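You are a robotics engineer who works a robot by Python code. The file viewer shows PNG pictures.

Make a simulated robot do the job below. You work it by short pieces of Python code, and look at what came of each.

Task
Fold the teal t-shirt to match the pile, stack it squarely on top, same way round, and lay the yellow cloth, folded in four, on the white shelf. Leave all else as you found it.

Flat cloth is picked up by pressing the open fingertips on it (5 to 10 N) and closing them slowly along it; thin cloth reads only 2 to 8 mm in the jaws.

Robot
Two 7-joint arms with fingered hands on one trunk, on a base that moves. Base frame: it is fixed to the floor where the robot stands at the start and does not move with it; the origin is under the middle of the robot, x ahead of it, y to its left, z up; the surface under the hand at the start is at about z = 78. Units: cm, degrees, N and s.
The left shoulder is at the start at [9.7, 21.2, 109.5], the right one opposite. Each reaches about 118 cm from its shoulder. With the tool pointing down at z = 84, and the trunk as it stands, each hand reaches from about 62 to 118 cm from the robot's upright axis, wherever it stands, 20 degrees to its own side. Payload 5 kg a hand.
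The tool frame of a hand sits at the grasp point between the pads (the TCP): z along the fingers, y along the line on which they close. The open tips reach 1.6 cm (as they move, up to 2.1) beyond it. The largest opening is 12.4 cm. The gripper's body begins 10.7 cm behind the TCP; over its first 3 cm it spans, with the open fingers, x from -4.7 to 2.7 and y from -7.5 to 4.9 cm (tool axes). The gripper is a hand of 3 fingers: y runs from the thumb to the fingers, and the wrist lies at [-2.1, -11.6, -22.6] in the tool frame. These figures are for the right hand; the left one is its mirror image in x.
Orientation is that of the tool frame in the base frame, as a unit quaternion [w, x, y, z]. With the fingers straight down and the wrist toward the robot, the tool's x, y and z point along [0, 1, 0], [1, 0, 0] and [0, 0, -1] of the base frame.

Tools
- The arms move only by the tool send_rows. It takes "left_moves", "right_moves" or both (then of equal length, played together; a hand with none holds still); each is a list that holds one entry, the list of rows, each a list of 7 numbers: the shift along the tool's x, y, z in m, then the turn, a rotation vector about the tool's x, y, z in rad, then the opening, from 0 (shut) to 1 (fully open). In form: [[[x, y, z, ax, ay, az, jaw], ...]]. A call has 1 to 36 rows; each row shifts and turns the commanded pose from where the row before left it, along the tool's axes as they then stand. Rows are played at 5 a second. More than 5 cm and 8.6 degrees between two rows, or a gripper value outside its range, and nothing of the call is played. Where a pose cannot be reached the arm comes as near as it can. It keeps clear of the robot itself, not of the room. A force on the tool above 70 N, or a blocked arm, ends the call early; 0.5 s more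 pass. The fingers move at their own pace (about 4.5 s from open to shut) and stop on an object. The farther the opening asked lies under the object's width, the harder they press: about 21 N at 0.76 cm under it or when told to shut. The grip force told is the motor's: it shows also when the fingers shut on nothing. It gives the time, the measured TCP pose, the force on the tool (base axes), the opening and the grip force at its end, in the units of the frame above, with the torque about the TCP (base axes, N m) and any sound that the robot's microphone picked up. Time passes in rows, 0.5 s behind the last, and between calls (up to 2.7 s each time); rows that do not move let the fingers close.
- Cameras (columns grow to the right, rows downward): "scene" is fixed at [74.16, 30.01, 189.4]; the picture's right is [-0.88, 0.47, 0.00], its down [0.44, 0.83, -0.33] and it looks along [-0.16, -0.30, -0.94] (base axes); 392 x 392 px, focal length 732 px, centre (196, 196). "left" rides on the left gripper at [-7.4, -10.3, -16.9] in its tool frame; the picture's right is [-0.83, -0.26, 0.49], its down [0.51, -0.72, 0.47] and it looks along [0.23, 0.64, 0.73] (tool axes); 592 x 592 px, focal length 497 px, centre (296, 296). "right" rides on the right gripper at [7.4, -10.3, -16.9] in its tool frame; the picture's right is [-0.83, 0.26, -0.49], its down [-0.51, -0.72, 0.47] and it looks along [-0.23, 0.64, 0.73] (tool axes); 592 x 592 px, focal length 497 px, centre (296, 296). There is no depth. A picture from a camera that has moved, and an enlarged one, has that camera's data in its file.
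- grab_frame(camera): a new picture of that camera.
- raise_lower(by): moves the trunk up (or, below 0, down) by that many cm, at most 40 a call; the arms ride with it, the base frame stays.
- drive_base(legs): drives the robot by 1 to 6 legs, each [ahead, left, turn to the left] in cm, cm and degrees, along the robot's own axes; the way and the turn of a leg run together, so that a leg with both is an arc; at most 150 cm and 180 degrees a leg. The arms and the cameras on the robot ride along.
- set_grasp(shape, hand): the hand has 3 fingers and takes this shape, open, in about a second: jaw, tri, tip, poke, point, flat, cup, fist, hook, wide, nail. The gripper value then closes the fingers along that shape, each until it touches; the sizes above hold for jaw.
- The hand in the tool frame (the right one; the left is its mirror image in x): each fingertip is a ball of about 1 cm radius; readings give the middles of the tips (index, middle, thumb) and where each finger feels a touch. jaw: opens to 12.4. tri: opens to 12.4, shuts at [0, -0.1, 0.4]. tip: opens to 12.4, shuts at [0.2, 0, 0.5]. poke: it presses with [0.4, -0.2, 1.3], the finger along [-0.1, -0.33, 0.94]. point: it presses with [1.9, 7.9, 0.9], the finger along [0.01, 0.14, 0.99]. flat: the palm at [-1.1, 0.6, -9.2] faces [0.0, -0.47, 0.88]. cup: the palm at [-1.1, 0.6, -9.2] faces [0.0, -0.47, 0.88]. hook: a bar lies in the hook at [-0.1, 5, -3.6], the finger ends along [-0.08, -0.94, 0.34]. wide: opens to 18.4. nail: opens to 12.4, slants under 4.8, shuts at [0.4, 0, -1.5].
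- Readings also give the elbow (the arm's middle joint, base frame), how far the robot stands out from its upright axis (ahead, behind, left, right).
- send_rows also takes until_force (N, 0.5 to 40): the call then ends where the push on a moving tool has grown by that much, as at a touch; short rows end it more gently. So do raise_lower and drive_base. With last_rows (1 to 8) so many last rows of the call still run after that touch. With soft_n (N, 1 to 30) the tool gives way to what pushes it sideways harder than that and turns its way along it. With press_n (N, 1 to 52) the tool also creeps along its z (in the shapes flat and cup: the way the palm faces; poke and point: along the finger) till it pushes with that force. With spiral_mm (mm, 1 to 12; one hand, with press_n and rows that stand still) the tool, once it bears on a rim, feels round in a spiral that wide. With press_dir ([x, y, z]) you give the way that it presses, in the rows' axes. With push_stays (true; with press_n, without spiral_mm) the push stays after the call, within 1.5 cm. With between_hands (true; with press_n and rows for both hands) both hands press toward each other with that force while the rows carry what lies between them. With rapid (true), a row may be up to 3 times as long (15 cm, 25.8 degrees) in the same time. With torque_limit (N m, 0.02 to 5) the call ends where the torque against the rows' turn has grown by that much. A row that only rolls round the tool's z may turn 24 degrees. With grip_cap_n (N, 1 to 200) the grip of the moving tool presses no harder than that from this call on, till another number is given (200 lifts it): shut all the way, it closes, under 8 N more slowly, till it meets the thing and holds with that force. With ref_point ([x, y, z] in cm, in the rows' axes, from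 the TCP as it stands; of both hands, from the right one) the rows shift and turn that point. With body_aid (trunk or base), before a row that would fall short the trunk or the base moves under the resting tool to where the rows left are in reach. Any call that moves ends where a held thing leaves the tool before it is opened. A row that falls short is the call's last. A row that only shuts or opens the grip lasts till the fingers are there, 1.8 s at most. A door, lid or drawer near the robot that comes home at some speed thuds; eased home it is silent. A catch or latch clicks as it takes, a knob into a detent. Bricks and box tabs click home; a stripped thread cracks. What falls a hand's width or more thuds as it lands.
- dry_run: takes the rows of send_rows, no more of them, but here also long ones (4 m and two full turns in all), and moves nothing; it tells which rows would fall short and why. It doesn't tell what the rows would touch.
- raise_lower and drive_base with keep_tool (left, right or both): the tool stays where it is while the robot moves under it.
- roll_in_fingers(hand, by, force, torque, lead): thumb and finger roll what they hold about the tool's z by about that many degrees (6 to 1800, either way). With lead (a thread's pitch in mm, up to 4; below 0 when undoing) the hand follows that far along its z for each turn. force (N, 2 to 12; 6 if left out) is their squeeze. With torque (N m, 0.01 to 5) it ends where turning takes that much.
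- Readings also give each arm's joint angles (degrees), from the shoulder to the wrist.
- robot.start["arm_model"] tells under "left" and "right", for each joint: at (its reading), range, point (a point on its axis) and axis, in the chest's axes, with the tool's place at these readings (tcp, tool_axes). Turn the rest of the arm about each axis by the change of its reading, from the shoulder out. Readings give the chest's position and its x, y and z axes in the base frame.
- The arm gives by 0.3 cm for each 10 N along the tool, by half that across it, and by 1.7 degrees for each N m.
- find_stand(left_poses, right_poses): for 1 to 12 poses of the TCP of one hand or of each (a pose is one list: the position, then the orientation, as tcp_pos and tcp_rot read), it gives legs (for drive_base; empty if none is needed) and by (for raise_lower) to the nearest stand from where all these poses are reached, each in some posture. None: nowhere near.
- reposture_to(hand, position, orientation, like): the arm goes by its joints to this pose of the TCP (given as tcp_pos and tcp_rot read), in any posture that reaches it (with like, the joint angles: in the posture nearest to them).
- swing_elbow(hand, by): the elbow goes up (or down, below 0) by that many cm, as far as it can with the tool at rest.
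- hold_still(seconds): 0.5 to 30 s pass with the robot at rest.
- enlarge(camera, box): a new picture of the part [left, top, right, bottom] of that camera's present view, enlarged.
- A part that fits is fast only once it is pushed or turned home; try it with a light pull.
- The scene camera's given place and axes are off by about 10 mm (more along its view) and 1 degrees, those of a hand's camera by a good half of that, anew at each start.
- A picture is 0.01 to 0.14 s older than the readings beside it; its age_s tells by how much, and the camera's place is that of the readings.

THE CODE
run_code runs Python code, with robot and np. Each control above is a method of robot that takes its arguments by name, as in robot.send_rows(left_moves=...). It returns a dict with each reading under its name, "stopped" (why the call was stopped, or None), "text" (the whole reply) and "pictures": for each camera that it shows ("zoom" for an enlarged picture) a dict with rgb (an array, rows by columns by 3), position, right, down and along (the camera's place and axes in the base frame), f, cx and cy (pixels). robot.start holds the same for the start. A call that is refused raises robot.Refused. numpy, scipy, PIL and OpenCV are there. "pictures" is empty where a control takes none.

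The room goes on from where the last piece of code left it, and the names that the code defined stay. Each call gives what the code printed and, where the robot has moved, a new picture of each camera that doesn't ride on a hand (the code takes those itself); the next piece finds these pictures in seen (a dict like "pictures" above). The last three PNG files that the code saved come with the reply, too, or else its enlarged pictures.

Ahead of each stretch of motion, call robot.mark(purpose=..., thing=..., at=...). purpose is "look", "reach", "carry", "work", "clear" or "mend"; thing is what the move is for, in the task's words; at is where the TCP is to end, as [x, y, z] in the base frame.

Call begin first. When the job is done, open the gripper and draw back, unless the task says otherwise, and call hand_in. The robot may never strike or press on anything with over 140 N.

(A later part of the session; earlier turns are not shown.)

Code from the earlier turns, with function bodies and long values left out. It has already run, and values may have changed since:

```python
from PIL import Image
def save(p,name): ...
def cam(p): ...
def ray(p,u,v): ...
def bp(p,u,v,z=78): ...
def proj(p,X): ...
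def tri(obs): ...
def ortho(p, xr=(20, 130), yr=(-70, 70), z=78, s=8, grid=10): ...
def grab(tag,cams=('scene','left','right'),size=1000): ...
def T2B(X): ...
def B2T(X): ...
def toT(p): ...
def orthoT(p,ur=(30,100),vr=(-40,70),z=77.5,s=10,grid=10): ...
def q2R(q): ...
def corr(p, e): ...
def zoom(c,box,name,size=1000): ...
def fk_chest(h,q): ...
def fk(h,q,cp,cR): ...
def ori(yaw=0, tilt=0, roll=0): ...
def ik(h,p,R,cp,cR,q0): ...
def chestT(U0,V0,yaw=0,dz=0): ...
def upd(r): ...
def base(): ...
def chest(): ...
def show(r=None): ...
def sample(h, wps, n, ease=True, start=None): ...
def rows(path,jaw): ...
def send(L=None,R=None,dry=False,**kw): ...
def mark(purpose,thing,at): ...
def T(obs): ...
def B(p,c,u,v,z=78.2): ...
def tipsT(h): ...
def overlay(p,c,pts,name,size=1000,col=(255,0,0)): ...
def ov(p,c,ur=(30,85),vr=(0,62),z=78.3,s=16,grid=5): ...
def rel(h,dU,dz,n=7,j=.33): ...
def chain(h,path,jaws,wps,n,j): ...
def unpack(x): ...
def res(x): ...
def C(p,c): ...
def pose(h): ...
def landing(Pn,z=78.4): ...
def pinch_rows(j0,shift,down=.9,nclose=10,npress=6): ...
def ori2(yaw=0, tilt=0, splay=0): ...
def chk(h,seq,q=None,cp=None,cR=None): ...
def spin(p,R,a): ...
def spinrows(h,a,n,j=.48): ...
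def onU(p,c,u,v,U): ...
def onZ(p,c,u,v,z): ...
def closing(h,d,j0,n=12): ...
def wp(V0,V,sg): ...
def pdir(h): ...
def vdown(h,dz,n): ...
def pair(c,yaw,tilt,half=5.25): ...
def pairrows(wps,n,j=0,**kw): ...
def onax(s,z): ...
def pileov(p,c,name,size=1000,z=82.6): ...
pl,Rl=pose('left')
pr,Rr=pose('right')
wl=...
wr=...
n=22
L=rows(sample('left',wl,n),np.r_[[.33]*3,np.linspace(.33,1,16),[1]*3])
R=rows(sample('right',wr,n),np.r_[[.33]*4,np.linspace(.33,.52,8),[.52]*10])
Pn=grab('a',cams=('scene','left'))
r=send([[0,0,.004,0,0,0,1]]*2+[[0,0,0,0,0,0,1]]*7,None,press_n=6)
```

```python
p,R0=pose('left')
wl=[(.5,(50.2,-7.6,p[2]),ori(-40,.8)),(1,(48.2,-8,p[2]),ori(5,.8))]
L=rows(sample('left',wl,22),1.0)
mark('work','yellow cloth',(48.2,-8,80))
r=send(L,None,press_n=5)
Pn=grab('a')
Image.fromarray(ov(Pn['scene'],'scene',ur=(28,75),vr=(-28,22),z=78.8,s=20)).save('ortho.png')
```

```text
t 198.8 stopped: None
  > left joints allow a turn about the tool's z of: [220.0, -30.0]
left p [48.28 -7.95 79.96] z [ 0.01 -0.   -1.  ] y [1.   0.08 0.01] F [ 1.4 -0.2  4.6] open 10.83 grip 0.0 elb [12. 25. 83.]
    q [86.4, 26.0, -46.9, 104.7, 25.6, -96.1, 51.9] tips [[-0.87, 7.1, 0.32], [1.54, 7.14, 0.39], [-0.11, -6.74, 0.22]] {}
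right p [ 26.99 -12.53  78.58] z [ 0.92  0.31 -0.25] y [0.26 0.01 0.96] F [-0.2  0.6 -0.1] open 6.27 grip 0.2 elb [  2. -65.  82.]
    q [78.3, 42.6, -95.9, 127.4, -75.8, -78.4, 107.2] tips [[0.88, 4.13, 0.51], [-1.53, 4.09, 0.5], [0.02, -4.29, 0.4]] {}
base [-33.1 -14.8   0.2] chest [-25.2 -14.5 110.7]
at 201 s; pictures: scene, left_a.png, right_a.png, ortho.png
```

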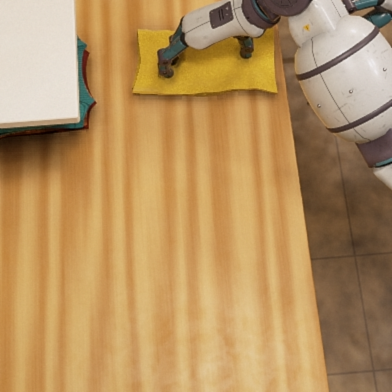

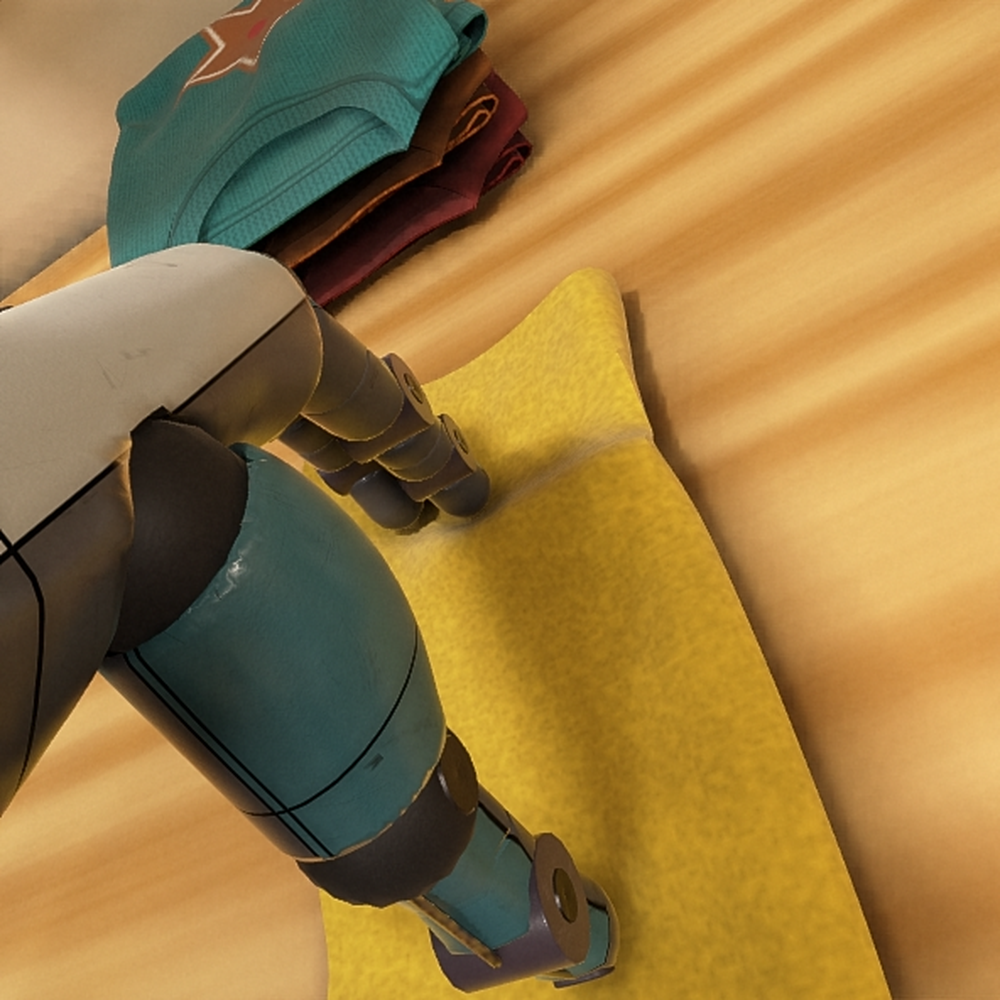

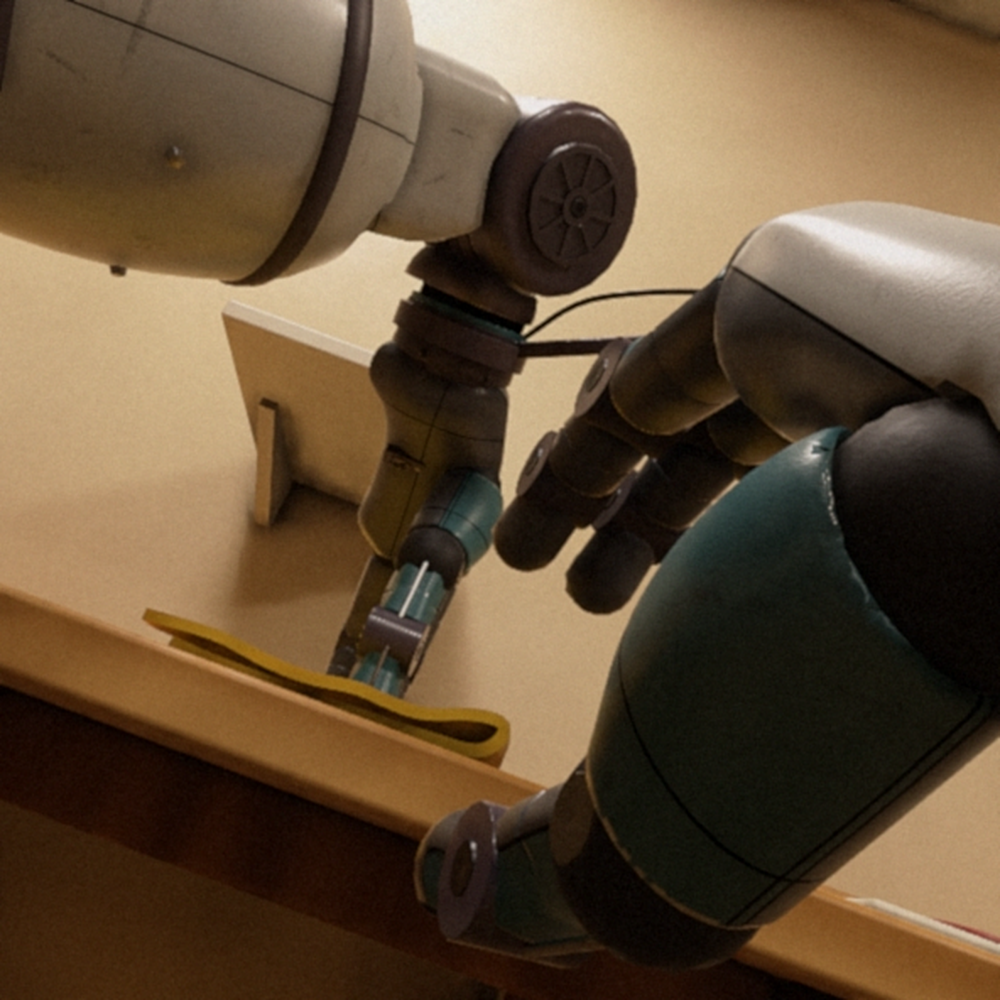

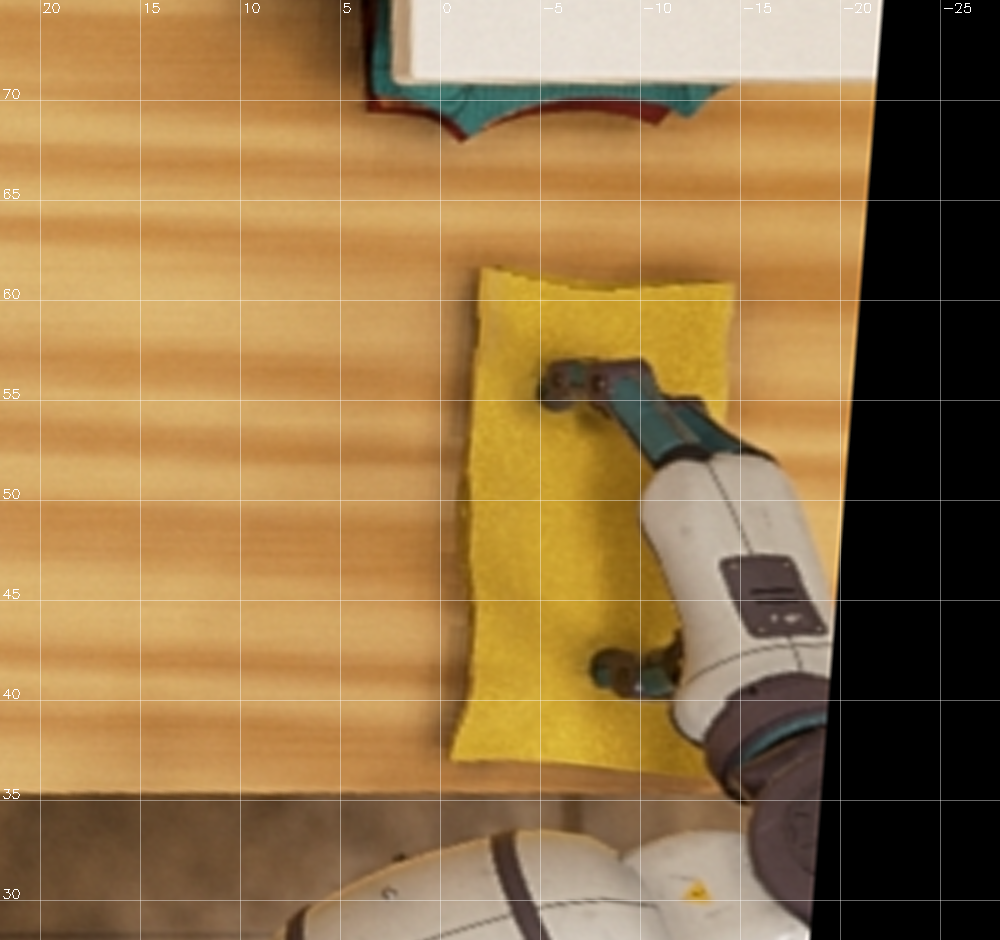

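```python
p,R0=pose('left')
L=rows(sample('left',[(1,(43.8,-8,p[2]),ori(7.7,.8))],9),1.0)
mark('work','yellow cloth',(43.8,-8,80))
r=send(L,None,press_n=4)
Pn=grab('a',cams=('right',))
p,R0=pose('left')
wl=[(.2,p+[-.2,.1,3],ori(7,1)),(.5,(37,-4.5,87),ori2(3,28,-10)),(.78,(29,-2.8,84),ori2(0,60,-17)),(1,(27,-3.5,78.6),ori2(0,75,-18))]
L=rows(sample('left',wl,22),np.r_[[1]*4,np.linspace(1,.52,14),[.52]*4])
send(L,None,dry=True)
Image.fromarray(ov(robot.grab_frame(camera='scene')['pictures']['scene'],'scene',ur=(28,75),vr=(-28,22),z=78.8,s=20)).save('ortho.png')
```

```text
t 203.1 stopped: None
  > left joints allow a turn about the tool's z of: [240.0, -20.0]
left p [43.81 -8.13 80.  ] z [ 0.01 -0.   -1.  ] y [0.99 0.13 0.01] F [1.  0.3 3.8] open 11.22 grip 0.0 elb [11. 26. 82.]
    q [83.7, 26.8, -46.6, 111.7, 23.4, -101.4, 56.6] tips [[-0.82, 7.5, 0.24], [1.52, 7.21, 0.53], [-0.35, -6.71, 0.26]] {}
right p [ 27.   -12.53  78.57] z [ 0.92  0.31 -0.25] y [0.26 0.01 0.96] F [-0.2  0.6 -0.1] open 6.27 grip 0.0 elb [  2. -65.  82.]
    q [78.3, 42.6, -95.9, 127.5, -75.8, -78.4, 107.2] tips [[0.88, 4.13, 0.51], [-1.53, 4.09, 0.5], [0.02, -4.29, 0.4]] {}
base [-33.1 -14.8   0.2] chest [-25.2 -14.5 110.7]
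DRY: every row is in reach
left fingertips at the last pose, as now bent (base frame): [[25.2, -14.9, 84.9], [26.8, -13.2, 84.8], [22.0, -12.8, 71.5]]
at 204 s; pictures: scene, right_a.png, ortho.png
```

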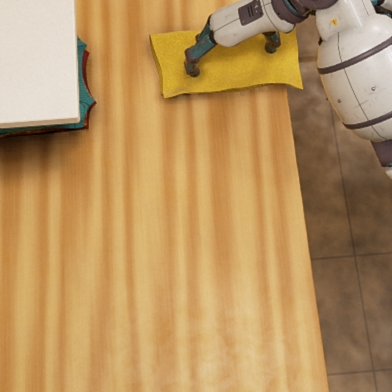

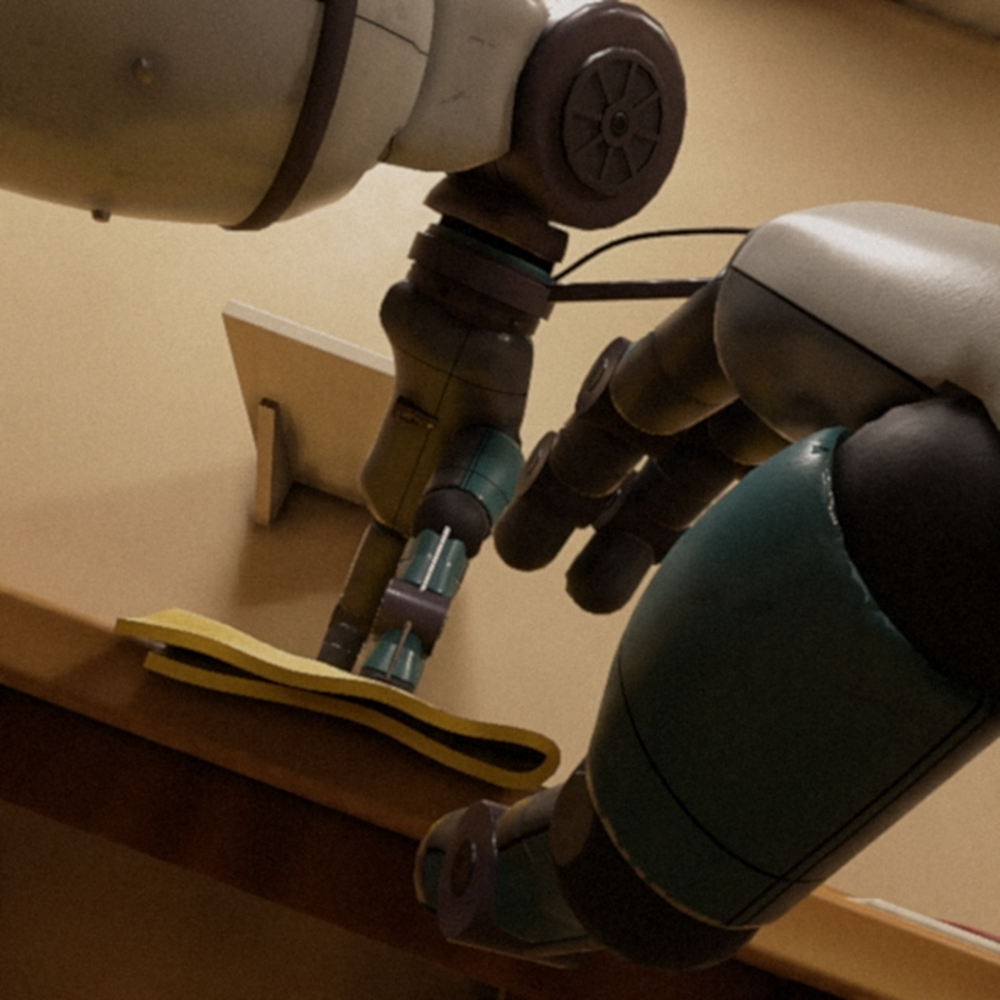

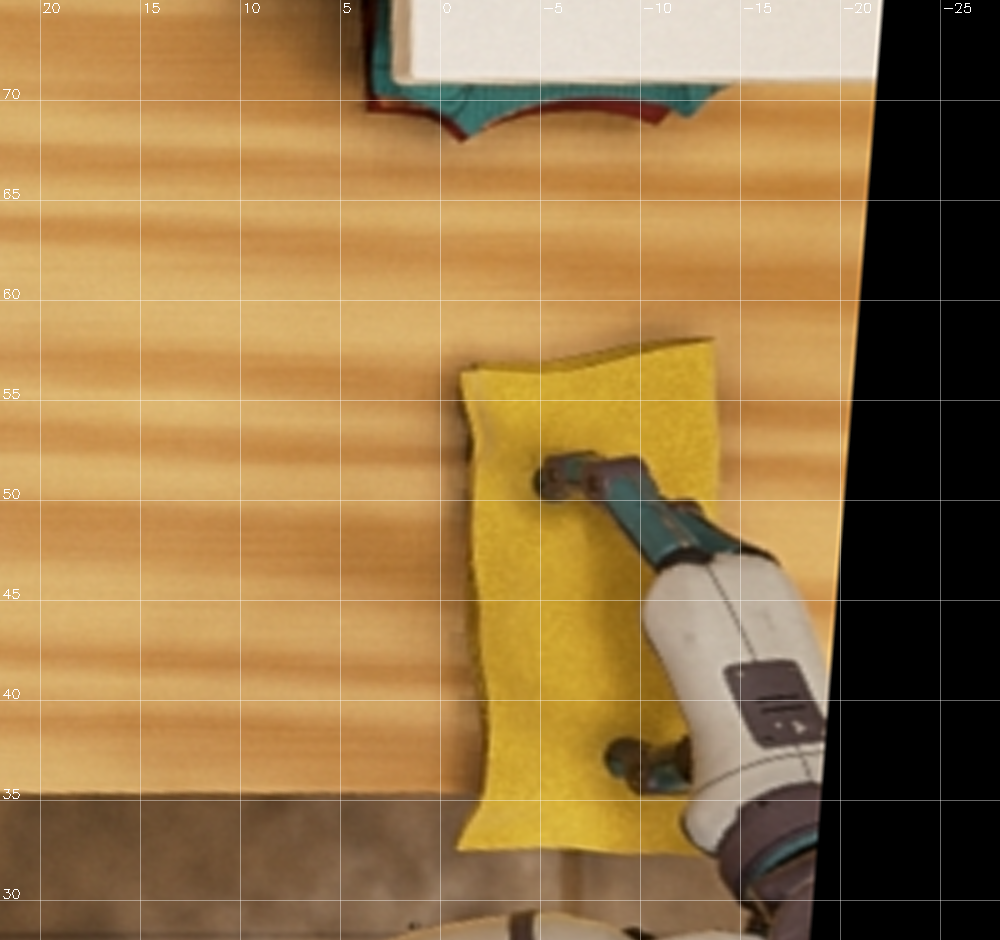

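```python
p,R0=pose('left')
wl=[(.2,p+[-.2,.1,3],ori(7,1)),(.5,(37,-4.5,87),ori2(3,28,-10)),(.78,(29,-3,84),ori2(0,60,-17)),(1,(27,-3.9,78.6),ori2(0,75,-18))]
L=rows(sample('left',wl,22),np.r_[[1]*4,np.linspace(1,.52,14),[.52]*4])
mark('reach','yellow cloth',(27,-3.9,78.6))
r=send(L,None)
Pn=grab('a',cams=('left','right'))
Ps=robot.grab_frame(camera='scene')['pictures']['scene']
Image.fromarray(ov(Ps,'scene',ur=(22,69),vr=(-28,22),z=78.8,s=20)).save('ortho.png')
```

```text
t 209.4 stopped: None
  > left joints allow a turn about the tool's z of: [260.0, -100.0]
left p [26.96 -3.96 78.43] z [ 0.92 -0.3  -0.25] y [0.26 0.   0.97] F [-0.6  0.3  0.2] open 6.54 grip 0.1 elb [-26.  38.  73.]
    q [27.7, 43.2, -36.2, 129.0, -95.1, -38.9, 119.6] tips [[-0.88, 4.15, 0.46], [1.53, 4.26, 0.46], [-0.02, -4.3, 0.46]] {}
right p [ 27.02 -12.58  78.56] z [ 0.92  0.31 -0.25] y [0.26 0.01 0.96] F [-0.4  0.9 -0.2] open 6.27 grip 0.1 elb [  2. -65.  82.]
    q [78.4, 42.7, -95.9, 127.5, -75.7, -78.4, 107.2] tips [[0.88, 4.13, 0.51], [-1.53, 4.09, 0.5], [0.02, -4.29, 0.4]] {}
base [-33.1 -14.8   0.2] chest [-25.2 -14.5 110.6]
at 209 s; pictures: scene, left_a.png, right_a.png, ortho.png
```

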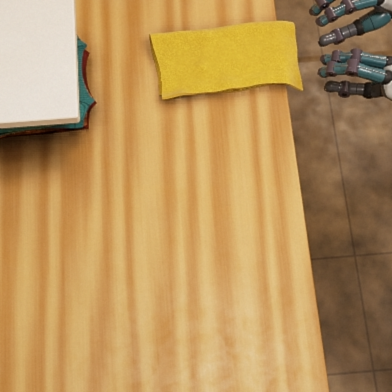

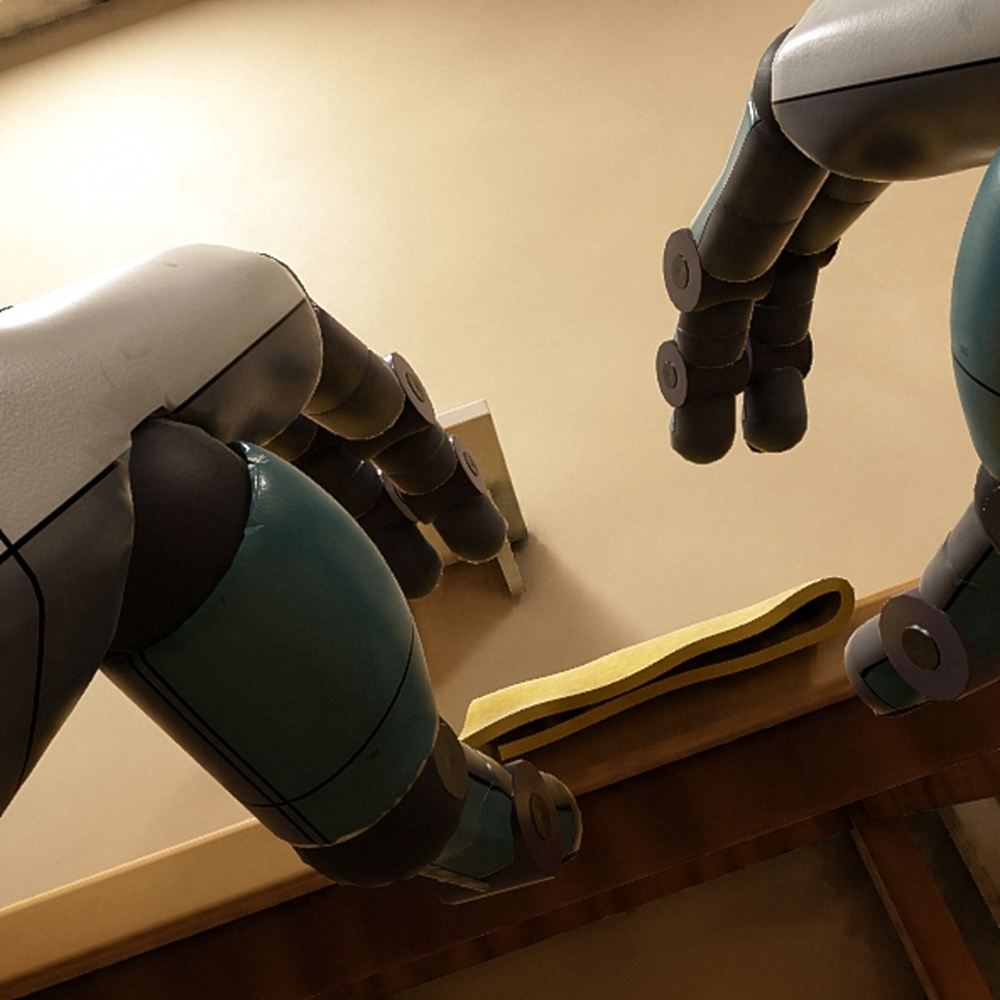

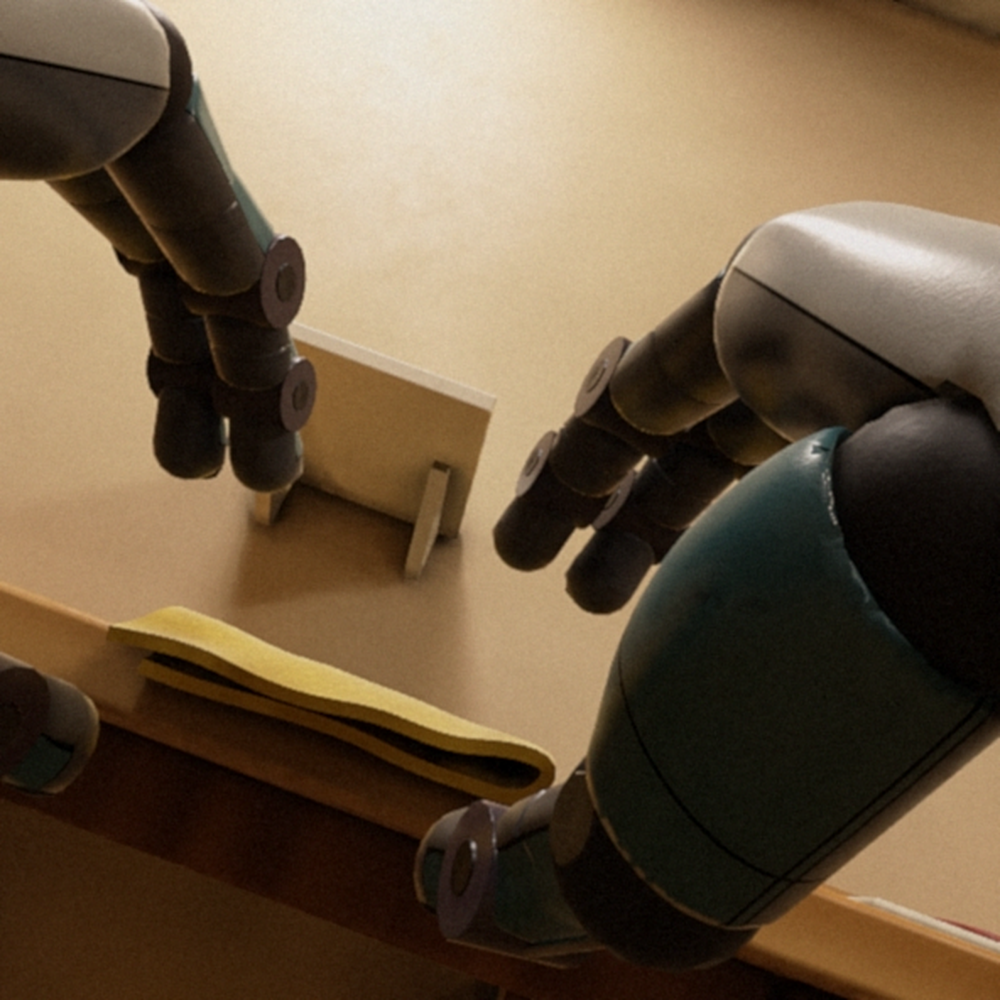

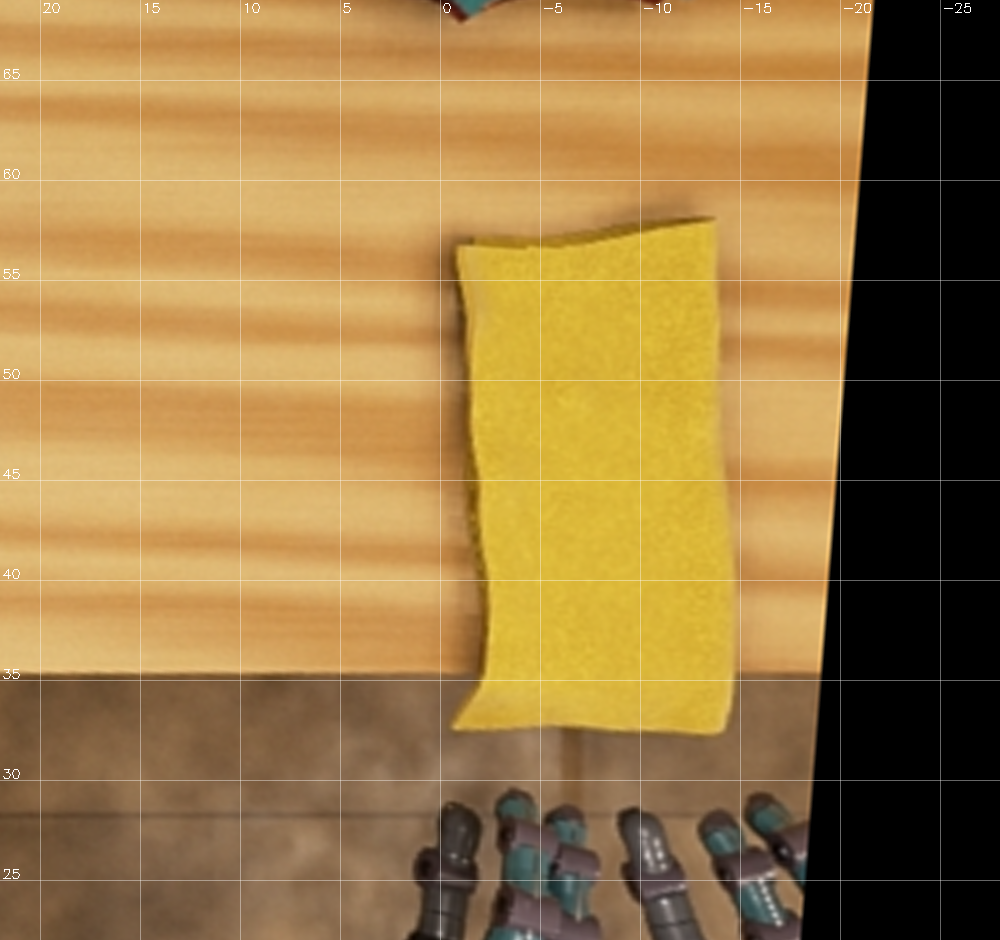

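```python
Pl,Pr=Pn['left'],Pn['right']
print('bottom-left corner',T([(Pl,'left',502,757),(Pr,'right',139,672)]))
print('roll outer',T([(Pl,'left',855,598),(Pr,'right',555,770)]))
print('top-left',T([(Pl,'left',455,748),(Pr,'right',108,632)]))
print(tipsT('left').round(1),tipsT('right').round(1))
for u,v in[(502,757),(600,715),(700,678),(800,648),(835,635)]:
    print(onU(Pl,'left',u,v,32.7))
z1=zoom('scene',[140,10,320,110],'z1.png')
```

```text
bottom-left corner (array([30.1, -3.4, 76.4]), array([0.02, 0.02]))
roll outer (array([ 29.5, -14.1,  77.3]), array([0.15, 0.15]))
top-left (array([30.1, -2.2, 77.1]), array([0.03, 0.03]))
[[28.2 -4.9 82.4]
 [28.9 -2.6 82.3]
 [26.3 -4.1 74.2]] [[ 28.3 -11.6  82.5]
 [ 29.  -13.9  82.3]
 [ 26.3 -12.5  74.3]]
[32.7 -3.1 76.8]
[32.7 -6.4 77. ]
[32.7 -9.8 77. ]
[ 32.7 -13.   76.9]
[ 32.7 -14.2  76.9]
at 209 s; pictures: z1.png
```

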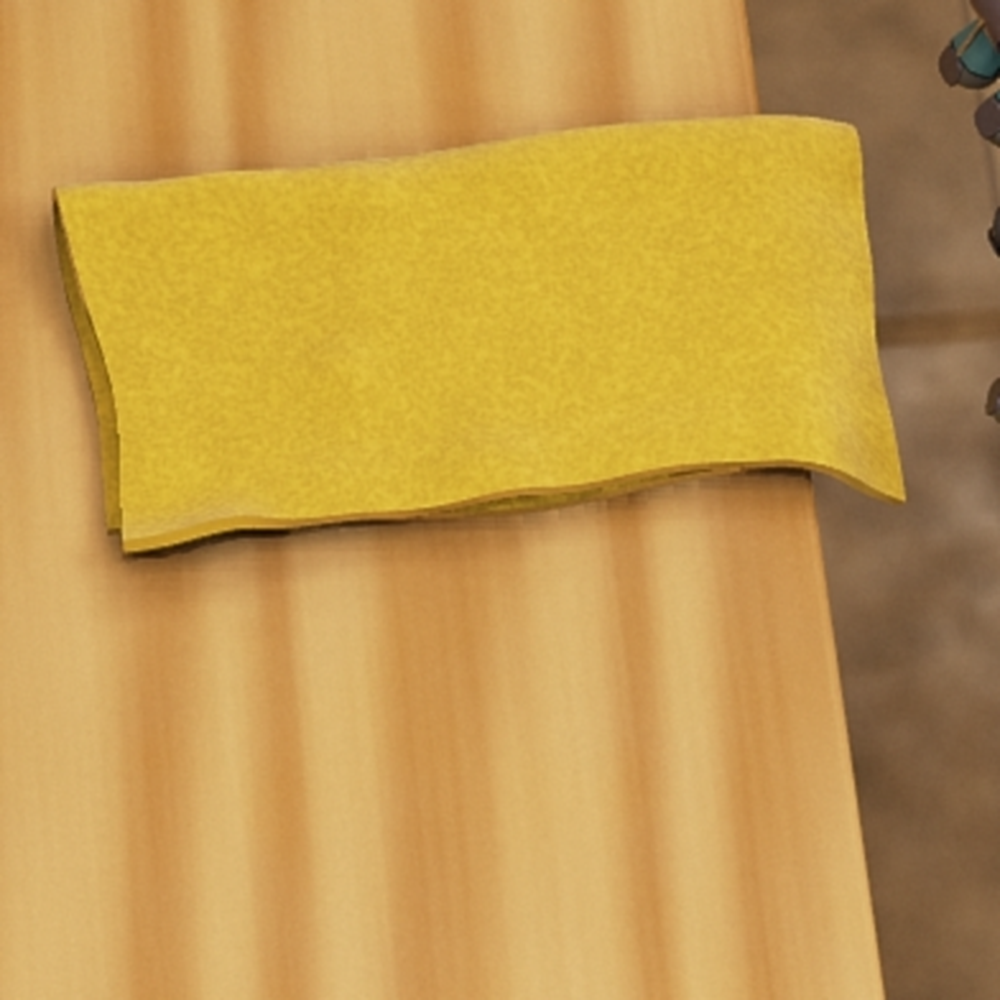

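```python
print('top-left',T([(Pl,'left',455,748),(Pr,'right',108,632),(z1,'scene',906,499)]))
print('top-left R+S',T([(Pr,'right',108,632),(z1,'scene',906,499)]))
print('roll',T([(Pl,'left',848,582),(Pr,'right',550,757),(z1,'scene',857,128)]))
print('bottom-left',onU(Pl,'left',502,757,32.5),onU(Pr,'right',139,672,32.5))
print('roll outer',onU(Pl,'left',855,598,32.3),onU(Pr,'right',555,770,32.3))
print('far corners',B(z1,'scene',123,553,78.5),B(z1,'scene',108,533,78.3),B(z1,'scene',54,188,79.3),B(z1,'scene',118,432,79.2))
print('sides',[B(z1,'scene',u,v,79.2).tolist() for u,v in[(250,172),(450,150),(650,122),(780,115)]],[B(z1,'scene',u,v,79).tolist() for u,v in[(250,525),(450,503),(650,470),(780,465)]])
```

```text
top-left (array([32.2, -1.6, 77.4]), array([0.31, 0.21, 0.14]))
top-left R+S (array([32.2, -1.4, 77.5]), array([0.03, 0.03]))
roll (array([ 32. , -14.6,  78.1]), array([0.46, 0.34, 0.19]))
bottom-left [32.5 -3.2 76.8] [32.5 -2.6 76.7]
roll outer [ 32.3 -15.1  77.7] [ 32.3 -14.5  77.9]
far corners [56.8 -0.9 78.5] [57.2 -1.8 78.3] [ 58.  -13.5  79.3] [56.6 -4.7 79.2]
sides [[51.8, -13.6, 79.2], [45.4, -14.0, 79.2], [39.0, -14.5, 79.2], [34.8, -14.4, 79.2]] [[52.8, -1.3, 79.0], [46.6, -1.6, 79.0], [40.3, -2.2, 79.0], [36.3, -2.1, 79.0]]
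at 209 s; pictures: none, as the robot has not moved
```

```python
out={}
for h,V,du,s in(('left',-4.4,-.35,-18),('right',-12.9,0,18)):
    Rg=ori2(0,75,s)
    path=sample(h,[(.5,(31.7+du,V,78.7),Rg),(.82,(34.2+du,V,79.6),Rg),(1,(34.45+du,V,80.6),Rg)],12)
    out[h]=rows(path,.52)
mark('reach','yellow cloth',(34.3,-8.6,80.6))
r=send(out['left'],out['right'],until_force=8)
Pn=grab('a',cams=('left','right'))
print(tipsT('left').round(1),tipsT('right').round(1))
```

```text
t 213.3 stopped: None
  > left joints allow a turn about the tool's z of: [270.0, -100.0]
  > right joints allow a turn about the tool's z of: [180.0, -280.0]
left p [34.12 -4.39 80.55] z [ 0.92 -0.31 -0.25] y [ 0.26 -0.    0.97] F [-0.7  0.1 -0.2] open 6.54 grip 0.0 elb [-21.  36.  71.]
    q [35.8, 39.5, -34.5, 124.5, -87.0, -33.0, 115.6] tips [[-0.88, 4.15, 0.46], [1.53, 4.26, 0.46], [-0.02, -4.3, 0.46]] {}
right p [ 34.45 -12.89  80.63] z [ 0.92  0.31 -0.24] y [0.25 0.   0.97] F [-0.6  0.4 -0.4] open 6.27 grip 0.0 elb [  4. -65.  84.]
    q [83.3, 42.2, -92.2, 122.6, -70.0, -73.8, 111.1] tips [[0.88, 4.13, 0.51], [-1.53, 4.09, 0.5], [0.02, -4.29, 0.4]] {}
base [-33.1 -14.8   0.2] chest [-25.2 -14.5 110.6]
[[35.4 -5.4 84.5]
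 [36.1 -3.1 84.4]
 [33.4 -4.5 76.3]] [[ 35.7 -11.9  84.6]
 [ 36.4 -14.2  84.3]
 [ 33.7 -12.7  76.4]]
at 213 s; pictures: scene, left_a.png, right_a.png
```

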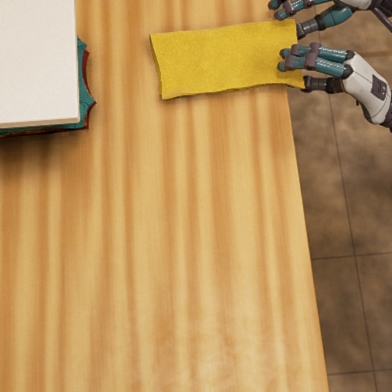

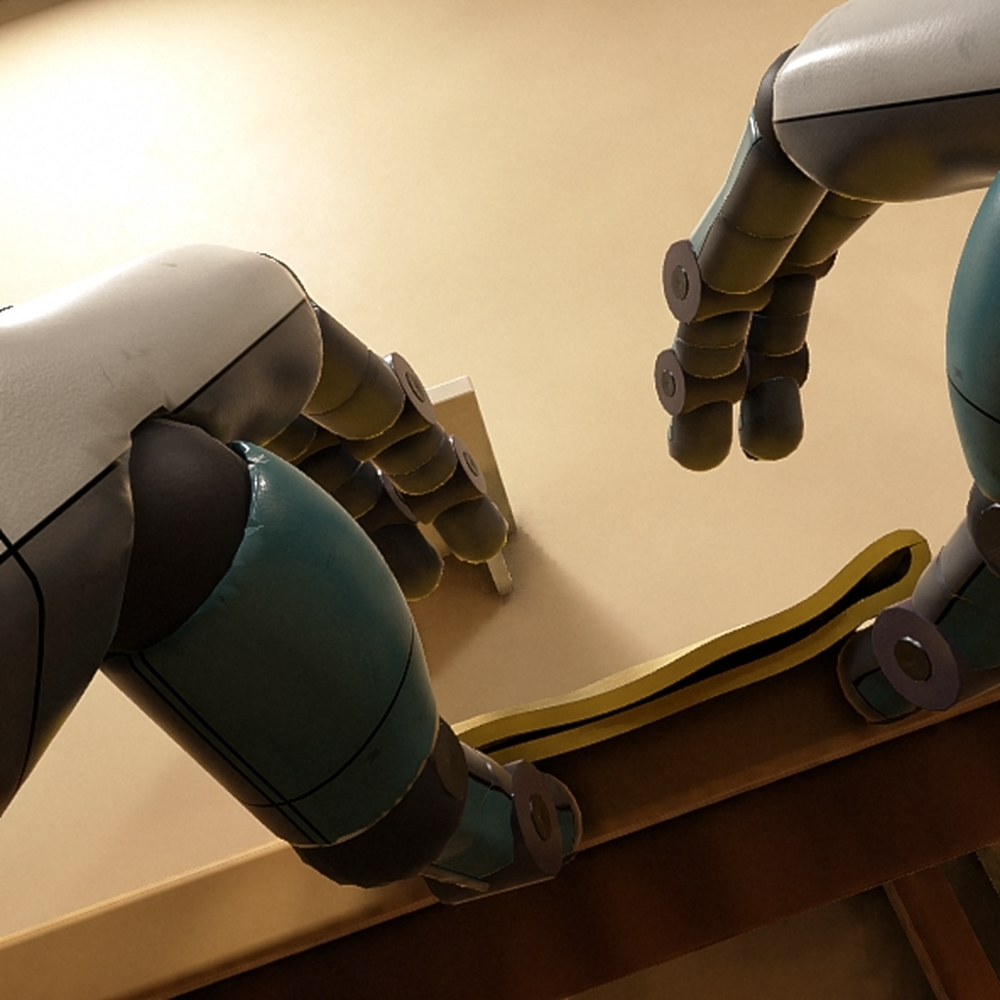

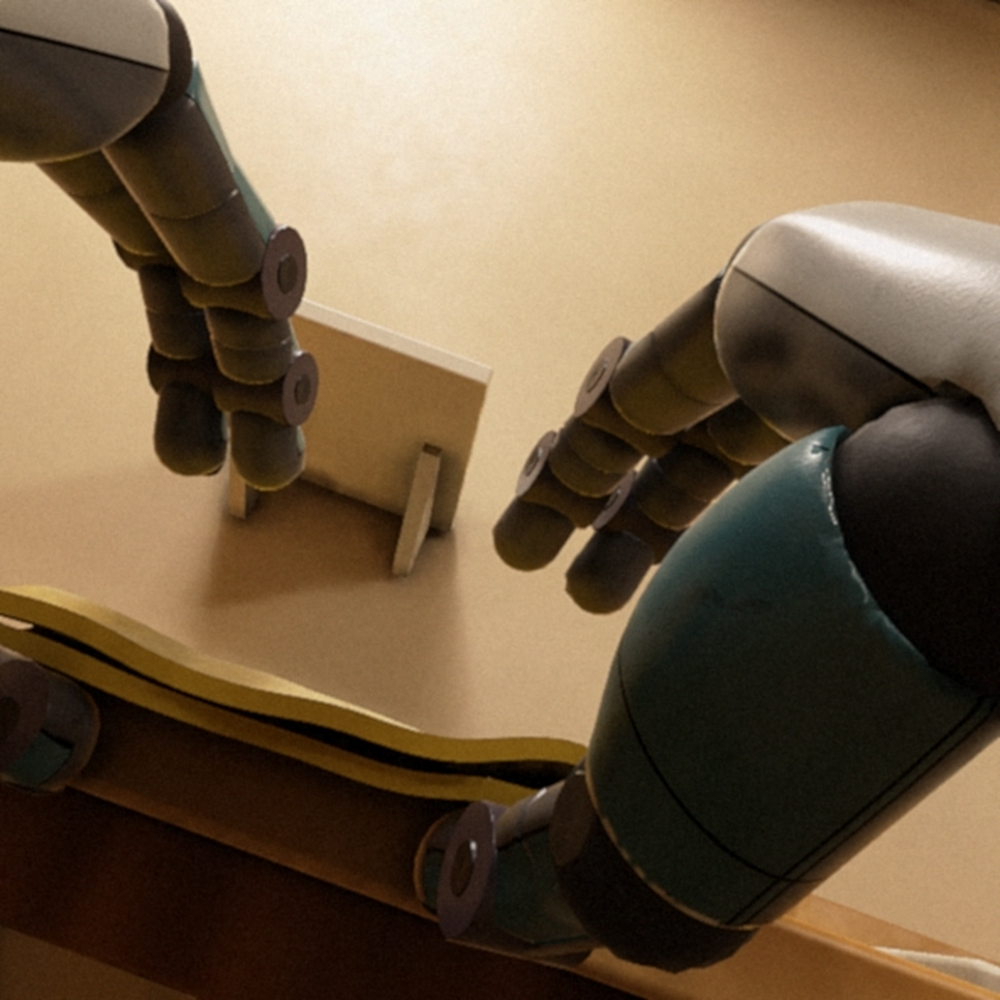

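```python
r=send(closing('left',[-.65,0,-1.5],.52),closing('right',[-.65,0,-1.5],.52))
Pn=grab('a',cams=('left','right'))
z1=zoom('scene',[140,0,340,120],'z1.png')
print(tipsT('left').round(1),tipsT('right').round(1))
```

```text
t 216.6 stopped: None
  > left joints allow a turn about the tool's z of: [270.0, -100.0]
  > right joints allow a turn about the tool's z of: [180.0, -280.0]
left p [33.4  -4.41 79.18] z [ 0.92 -0.31 -0.25] y [ 0.26 -0.    0.97] F [-0.4  0.1  0.9] open 0.0 grip 20.7 elb [-21.  36.  71.]
    q [34.8, 39.7, -35.1, 123.8, -90.5, -33.8, 118.5] tips [[-1.1, 0.76, 0.63], [1.59, 0.56, 0.48], [-0.13, -1.31, 0.5]] {}
right p [ 33.81 -12.8   79.17] z [ 0.92  0.31 -0.24] y [0.25 0.   0.97] F [-0.1  0.4 -0.3] open 0.57 grip 21.1 elb [  4. -65.  83.]
    q [81.9, 42.0, -92.6, 121.7, -71.8, -74.1, 111.8] tips [[0.9, 1.14, 0.43], [-1.57, 0.96, 0.35], [0.05, -1.14, 0.25]] {}
base [-33.1 -14.8   0.2] chest [-25.2 -14.5 110.6]
[[33.8 -5.6 79.8]
 [34.5 -3.  79.5]
 [33.5 -4.7 77.8]] [[ 34.2 -11.8  80.2]
 [ 34.8 -14.2  79.9]
 [ 33.7 -12.7  78. ]]
at 217 s; pictures: scene, left_a.png, right_a.png, z1.png
```

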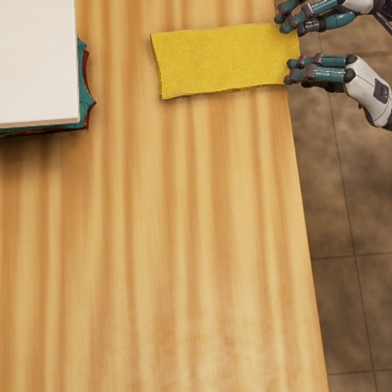

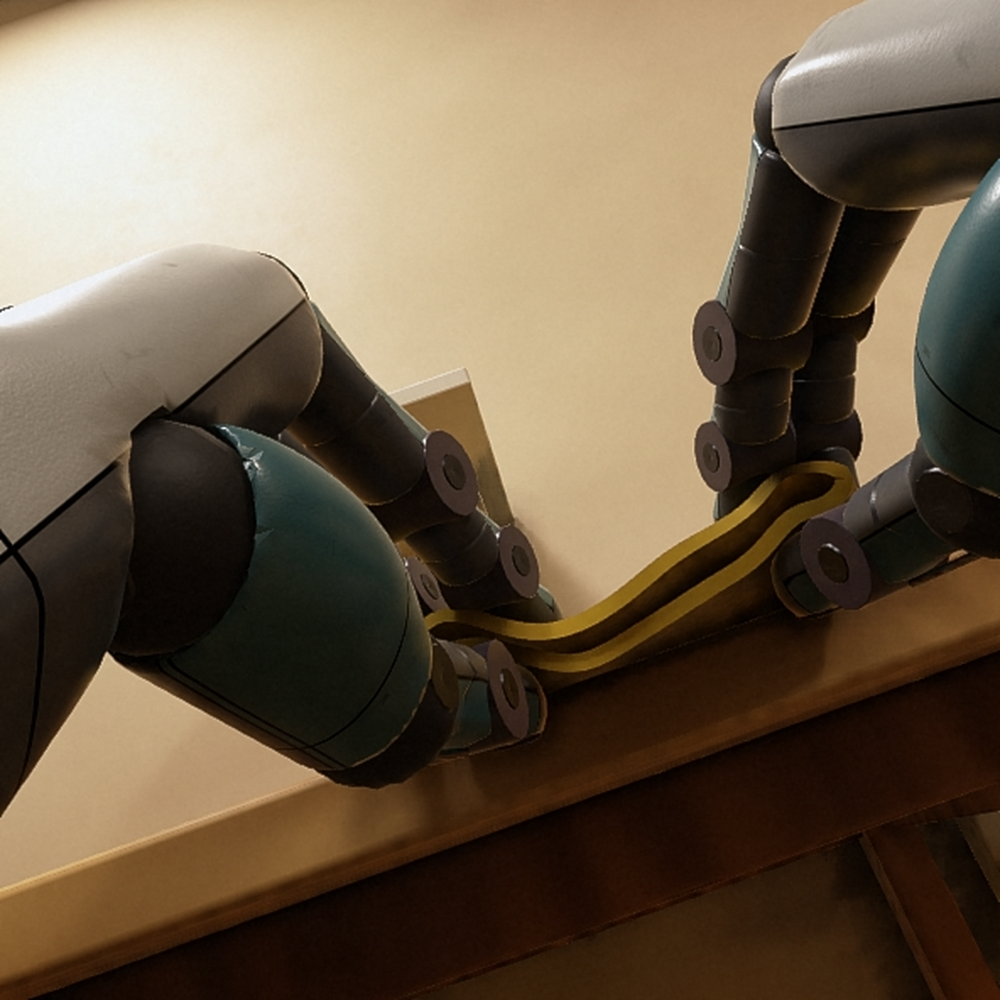

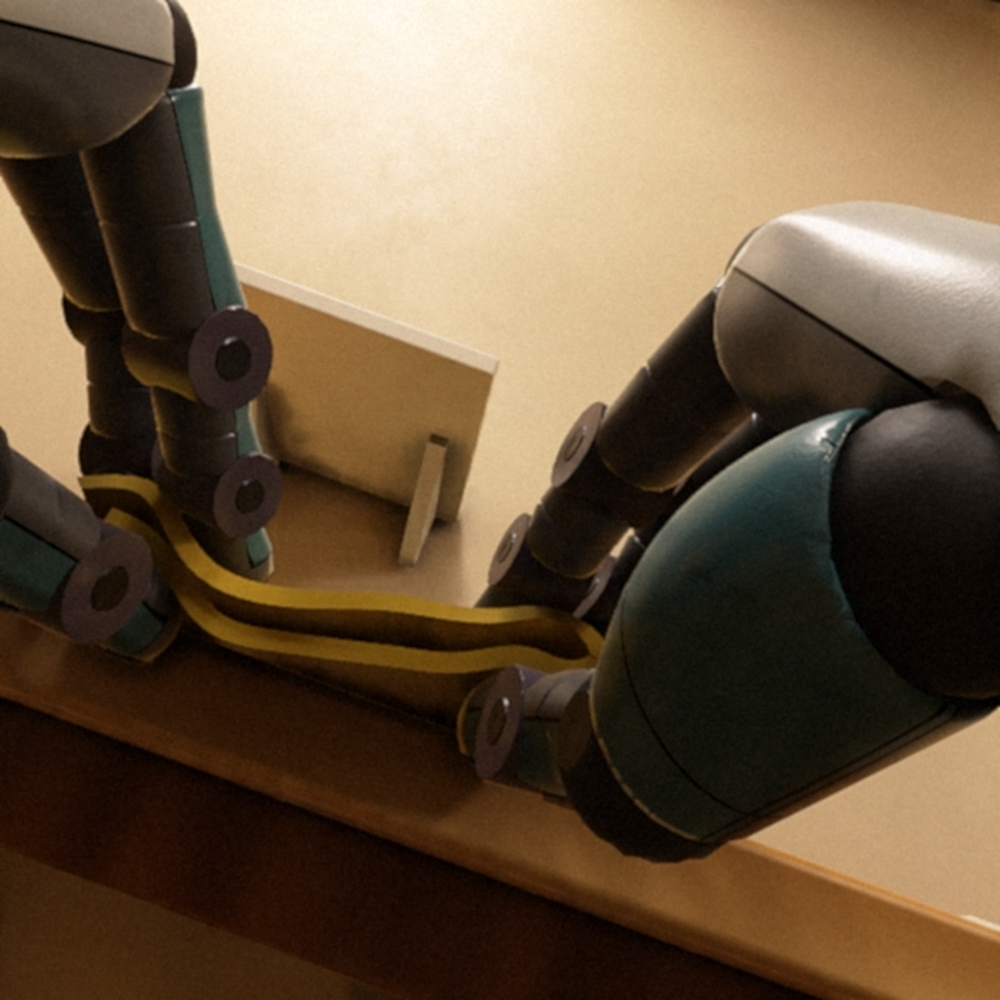

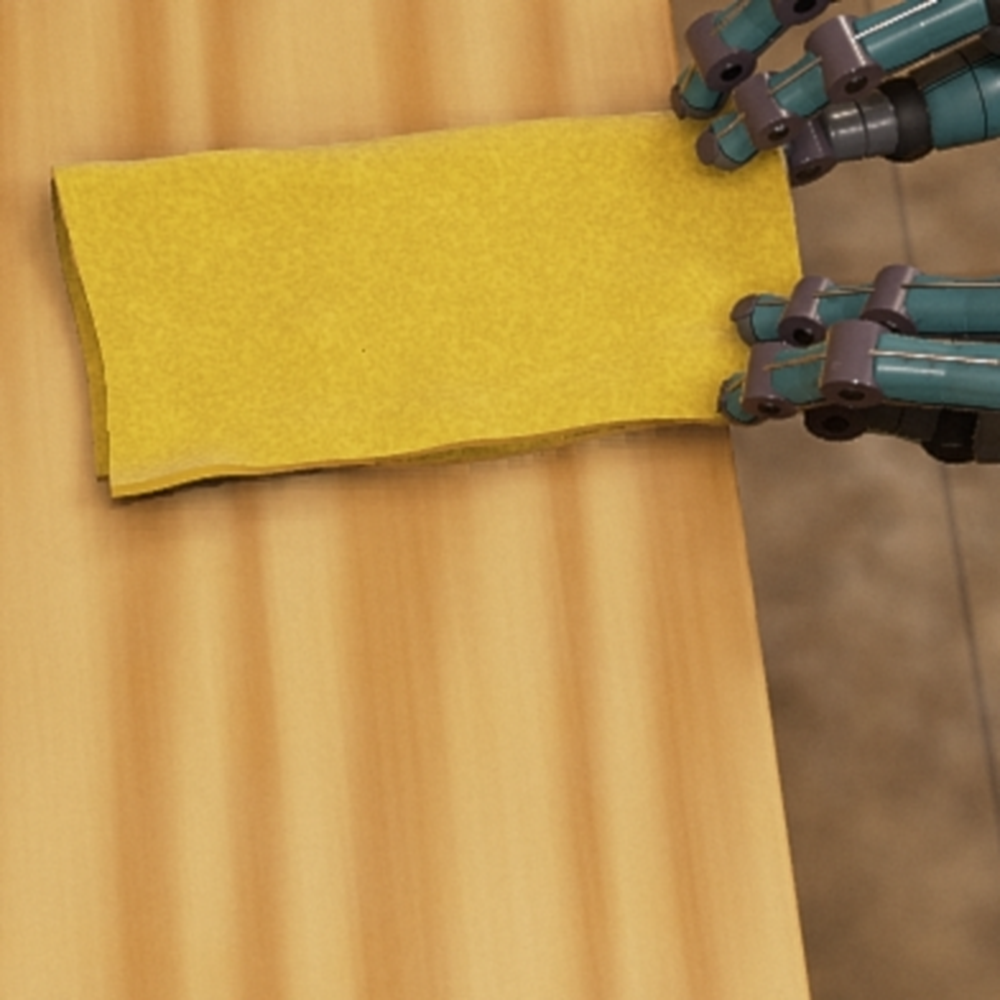

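```python
out={}
for h,V0,du,s in(('left',-4.41,-.4,-18),('right',-12.8,0,18)):
    w=[(.22,(34.4+du,V0,83.2),ori2(0,64,s)),(.45,(37.3+du,V0+.15,87.8),ori2(0,42,s)),(.72,(42.5+du,V0+.45,90.3),ori2(0,17,s)),(1,(48.5+du,V0+.8,89),ori2(0,-2,s))]
    out[h]=rows(sample(h,w,22),0)
d=send(out['left'],out['right'],dry=True)
if 'every row' in d['text']:
    mark('work','yellow cloth',(54.3,-7.5,81.6))
    r=send(out['left'],out['right'])
    Pn=grab('a',cams=('left','right'))
    z1=zoom('scene',[120,0,300,180],'z1.png')
```

```text
DRY: every row is in reach
left fingertips at the last pose, as now bent (base frame): [[42.9, -23.3, 88.7], [44.2, -20.7, 87.7], [41.9, -21.3, 88.3]]
right fingertips at the last pose, as now bent (base frame): [[41.4, -29.4, 89.5], [40.4, -31.5, 88.8], [39.1, -29.2, 89.5]]
t 221.6 stopped: None
  > left joints allow a turn about the tool's z of: [210.0, -130.0]
  > right joints allow a turn about the tool's z of: [120.0, -220.0]
left p [48.15 -3.8  88.99] z [-0.04 -0.31 -0.95] y [ 1.   -0.01 -0.04] F [ 0.9 -2.9  0.3] open 0.0 grip 21.2 elb [10. 35. 91.]
    q [93.5, 39.1, -45.5, 106.2, 52.7, -82.4, 55.1] tips [[-0.37, 0.6, 0.63], [1.6, 0.53, 0.47], [0.37, -1.35, 0.37]] {}
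right p [ 48.47 -12.12  89.02] z [-0.03  0.31 -0.95] y [ 1.   -0.   -0.03] F [-0.2  3.3 -0.1] open 0.33 grip 21.0 elb [ 17. -60. 101.]
    q [112.5, 34.1, -71.2, 103.5, 55.2, -74.7, 73.6] tips [[0.9, 0.97, 0.46], [-1.58, 0.83, 0.25], [0.1, -1.29, 0.31]] {}
base [-33.1 -14.8   0.2] chest [-25.2 -14.5 110.6]
at 222 s; pictures: scene, left_a.png, right_a.png, z1.png
```

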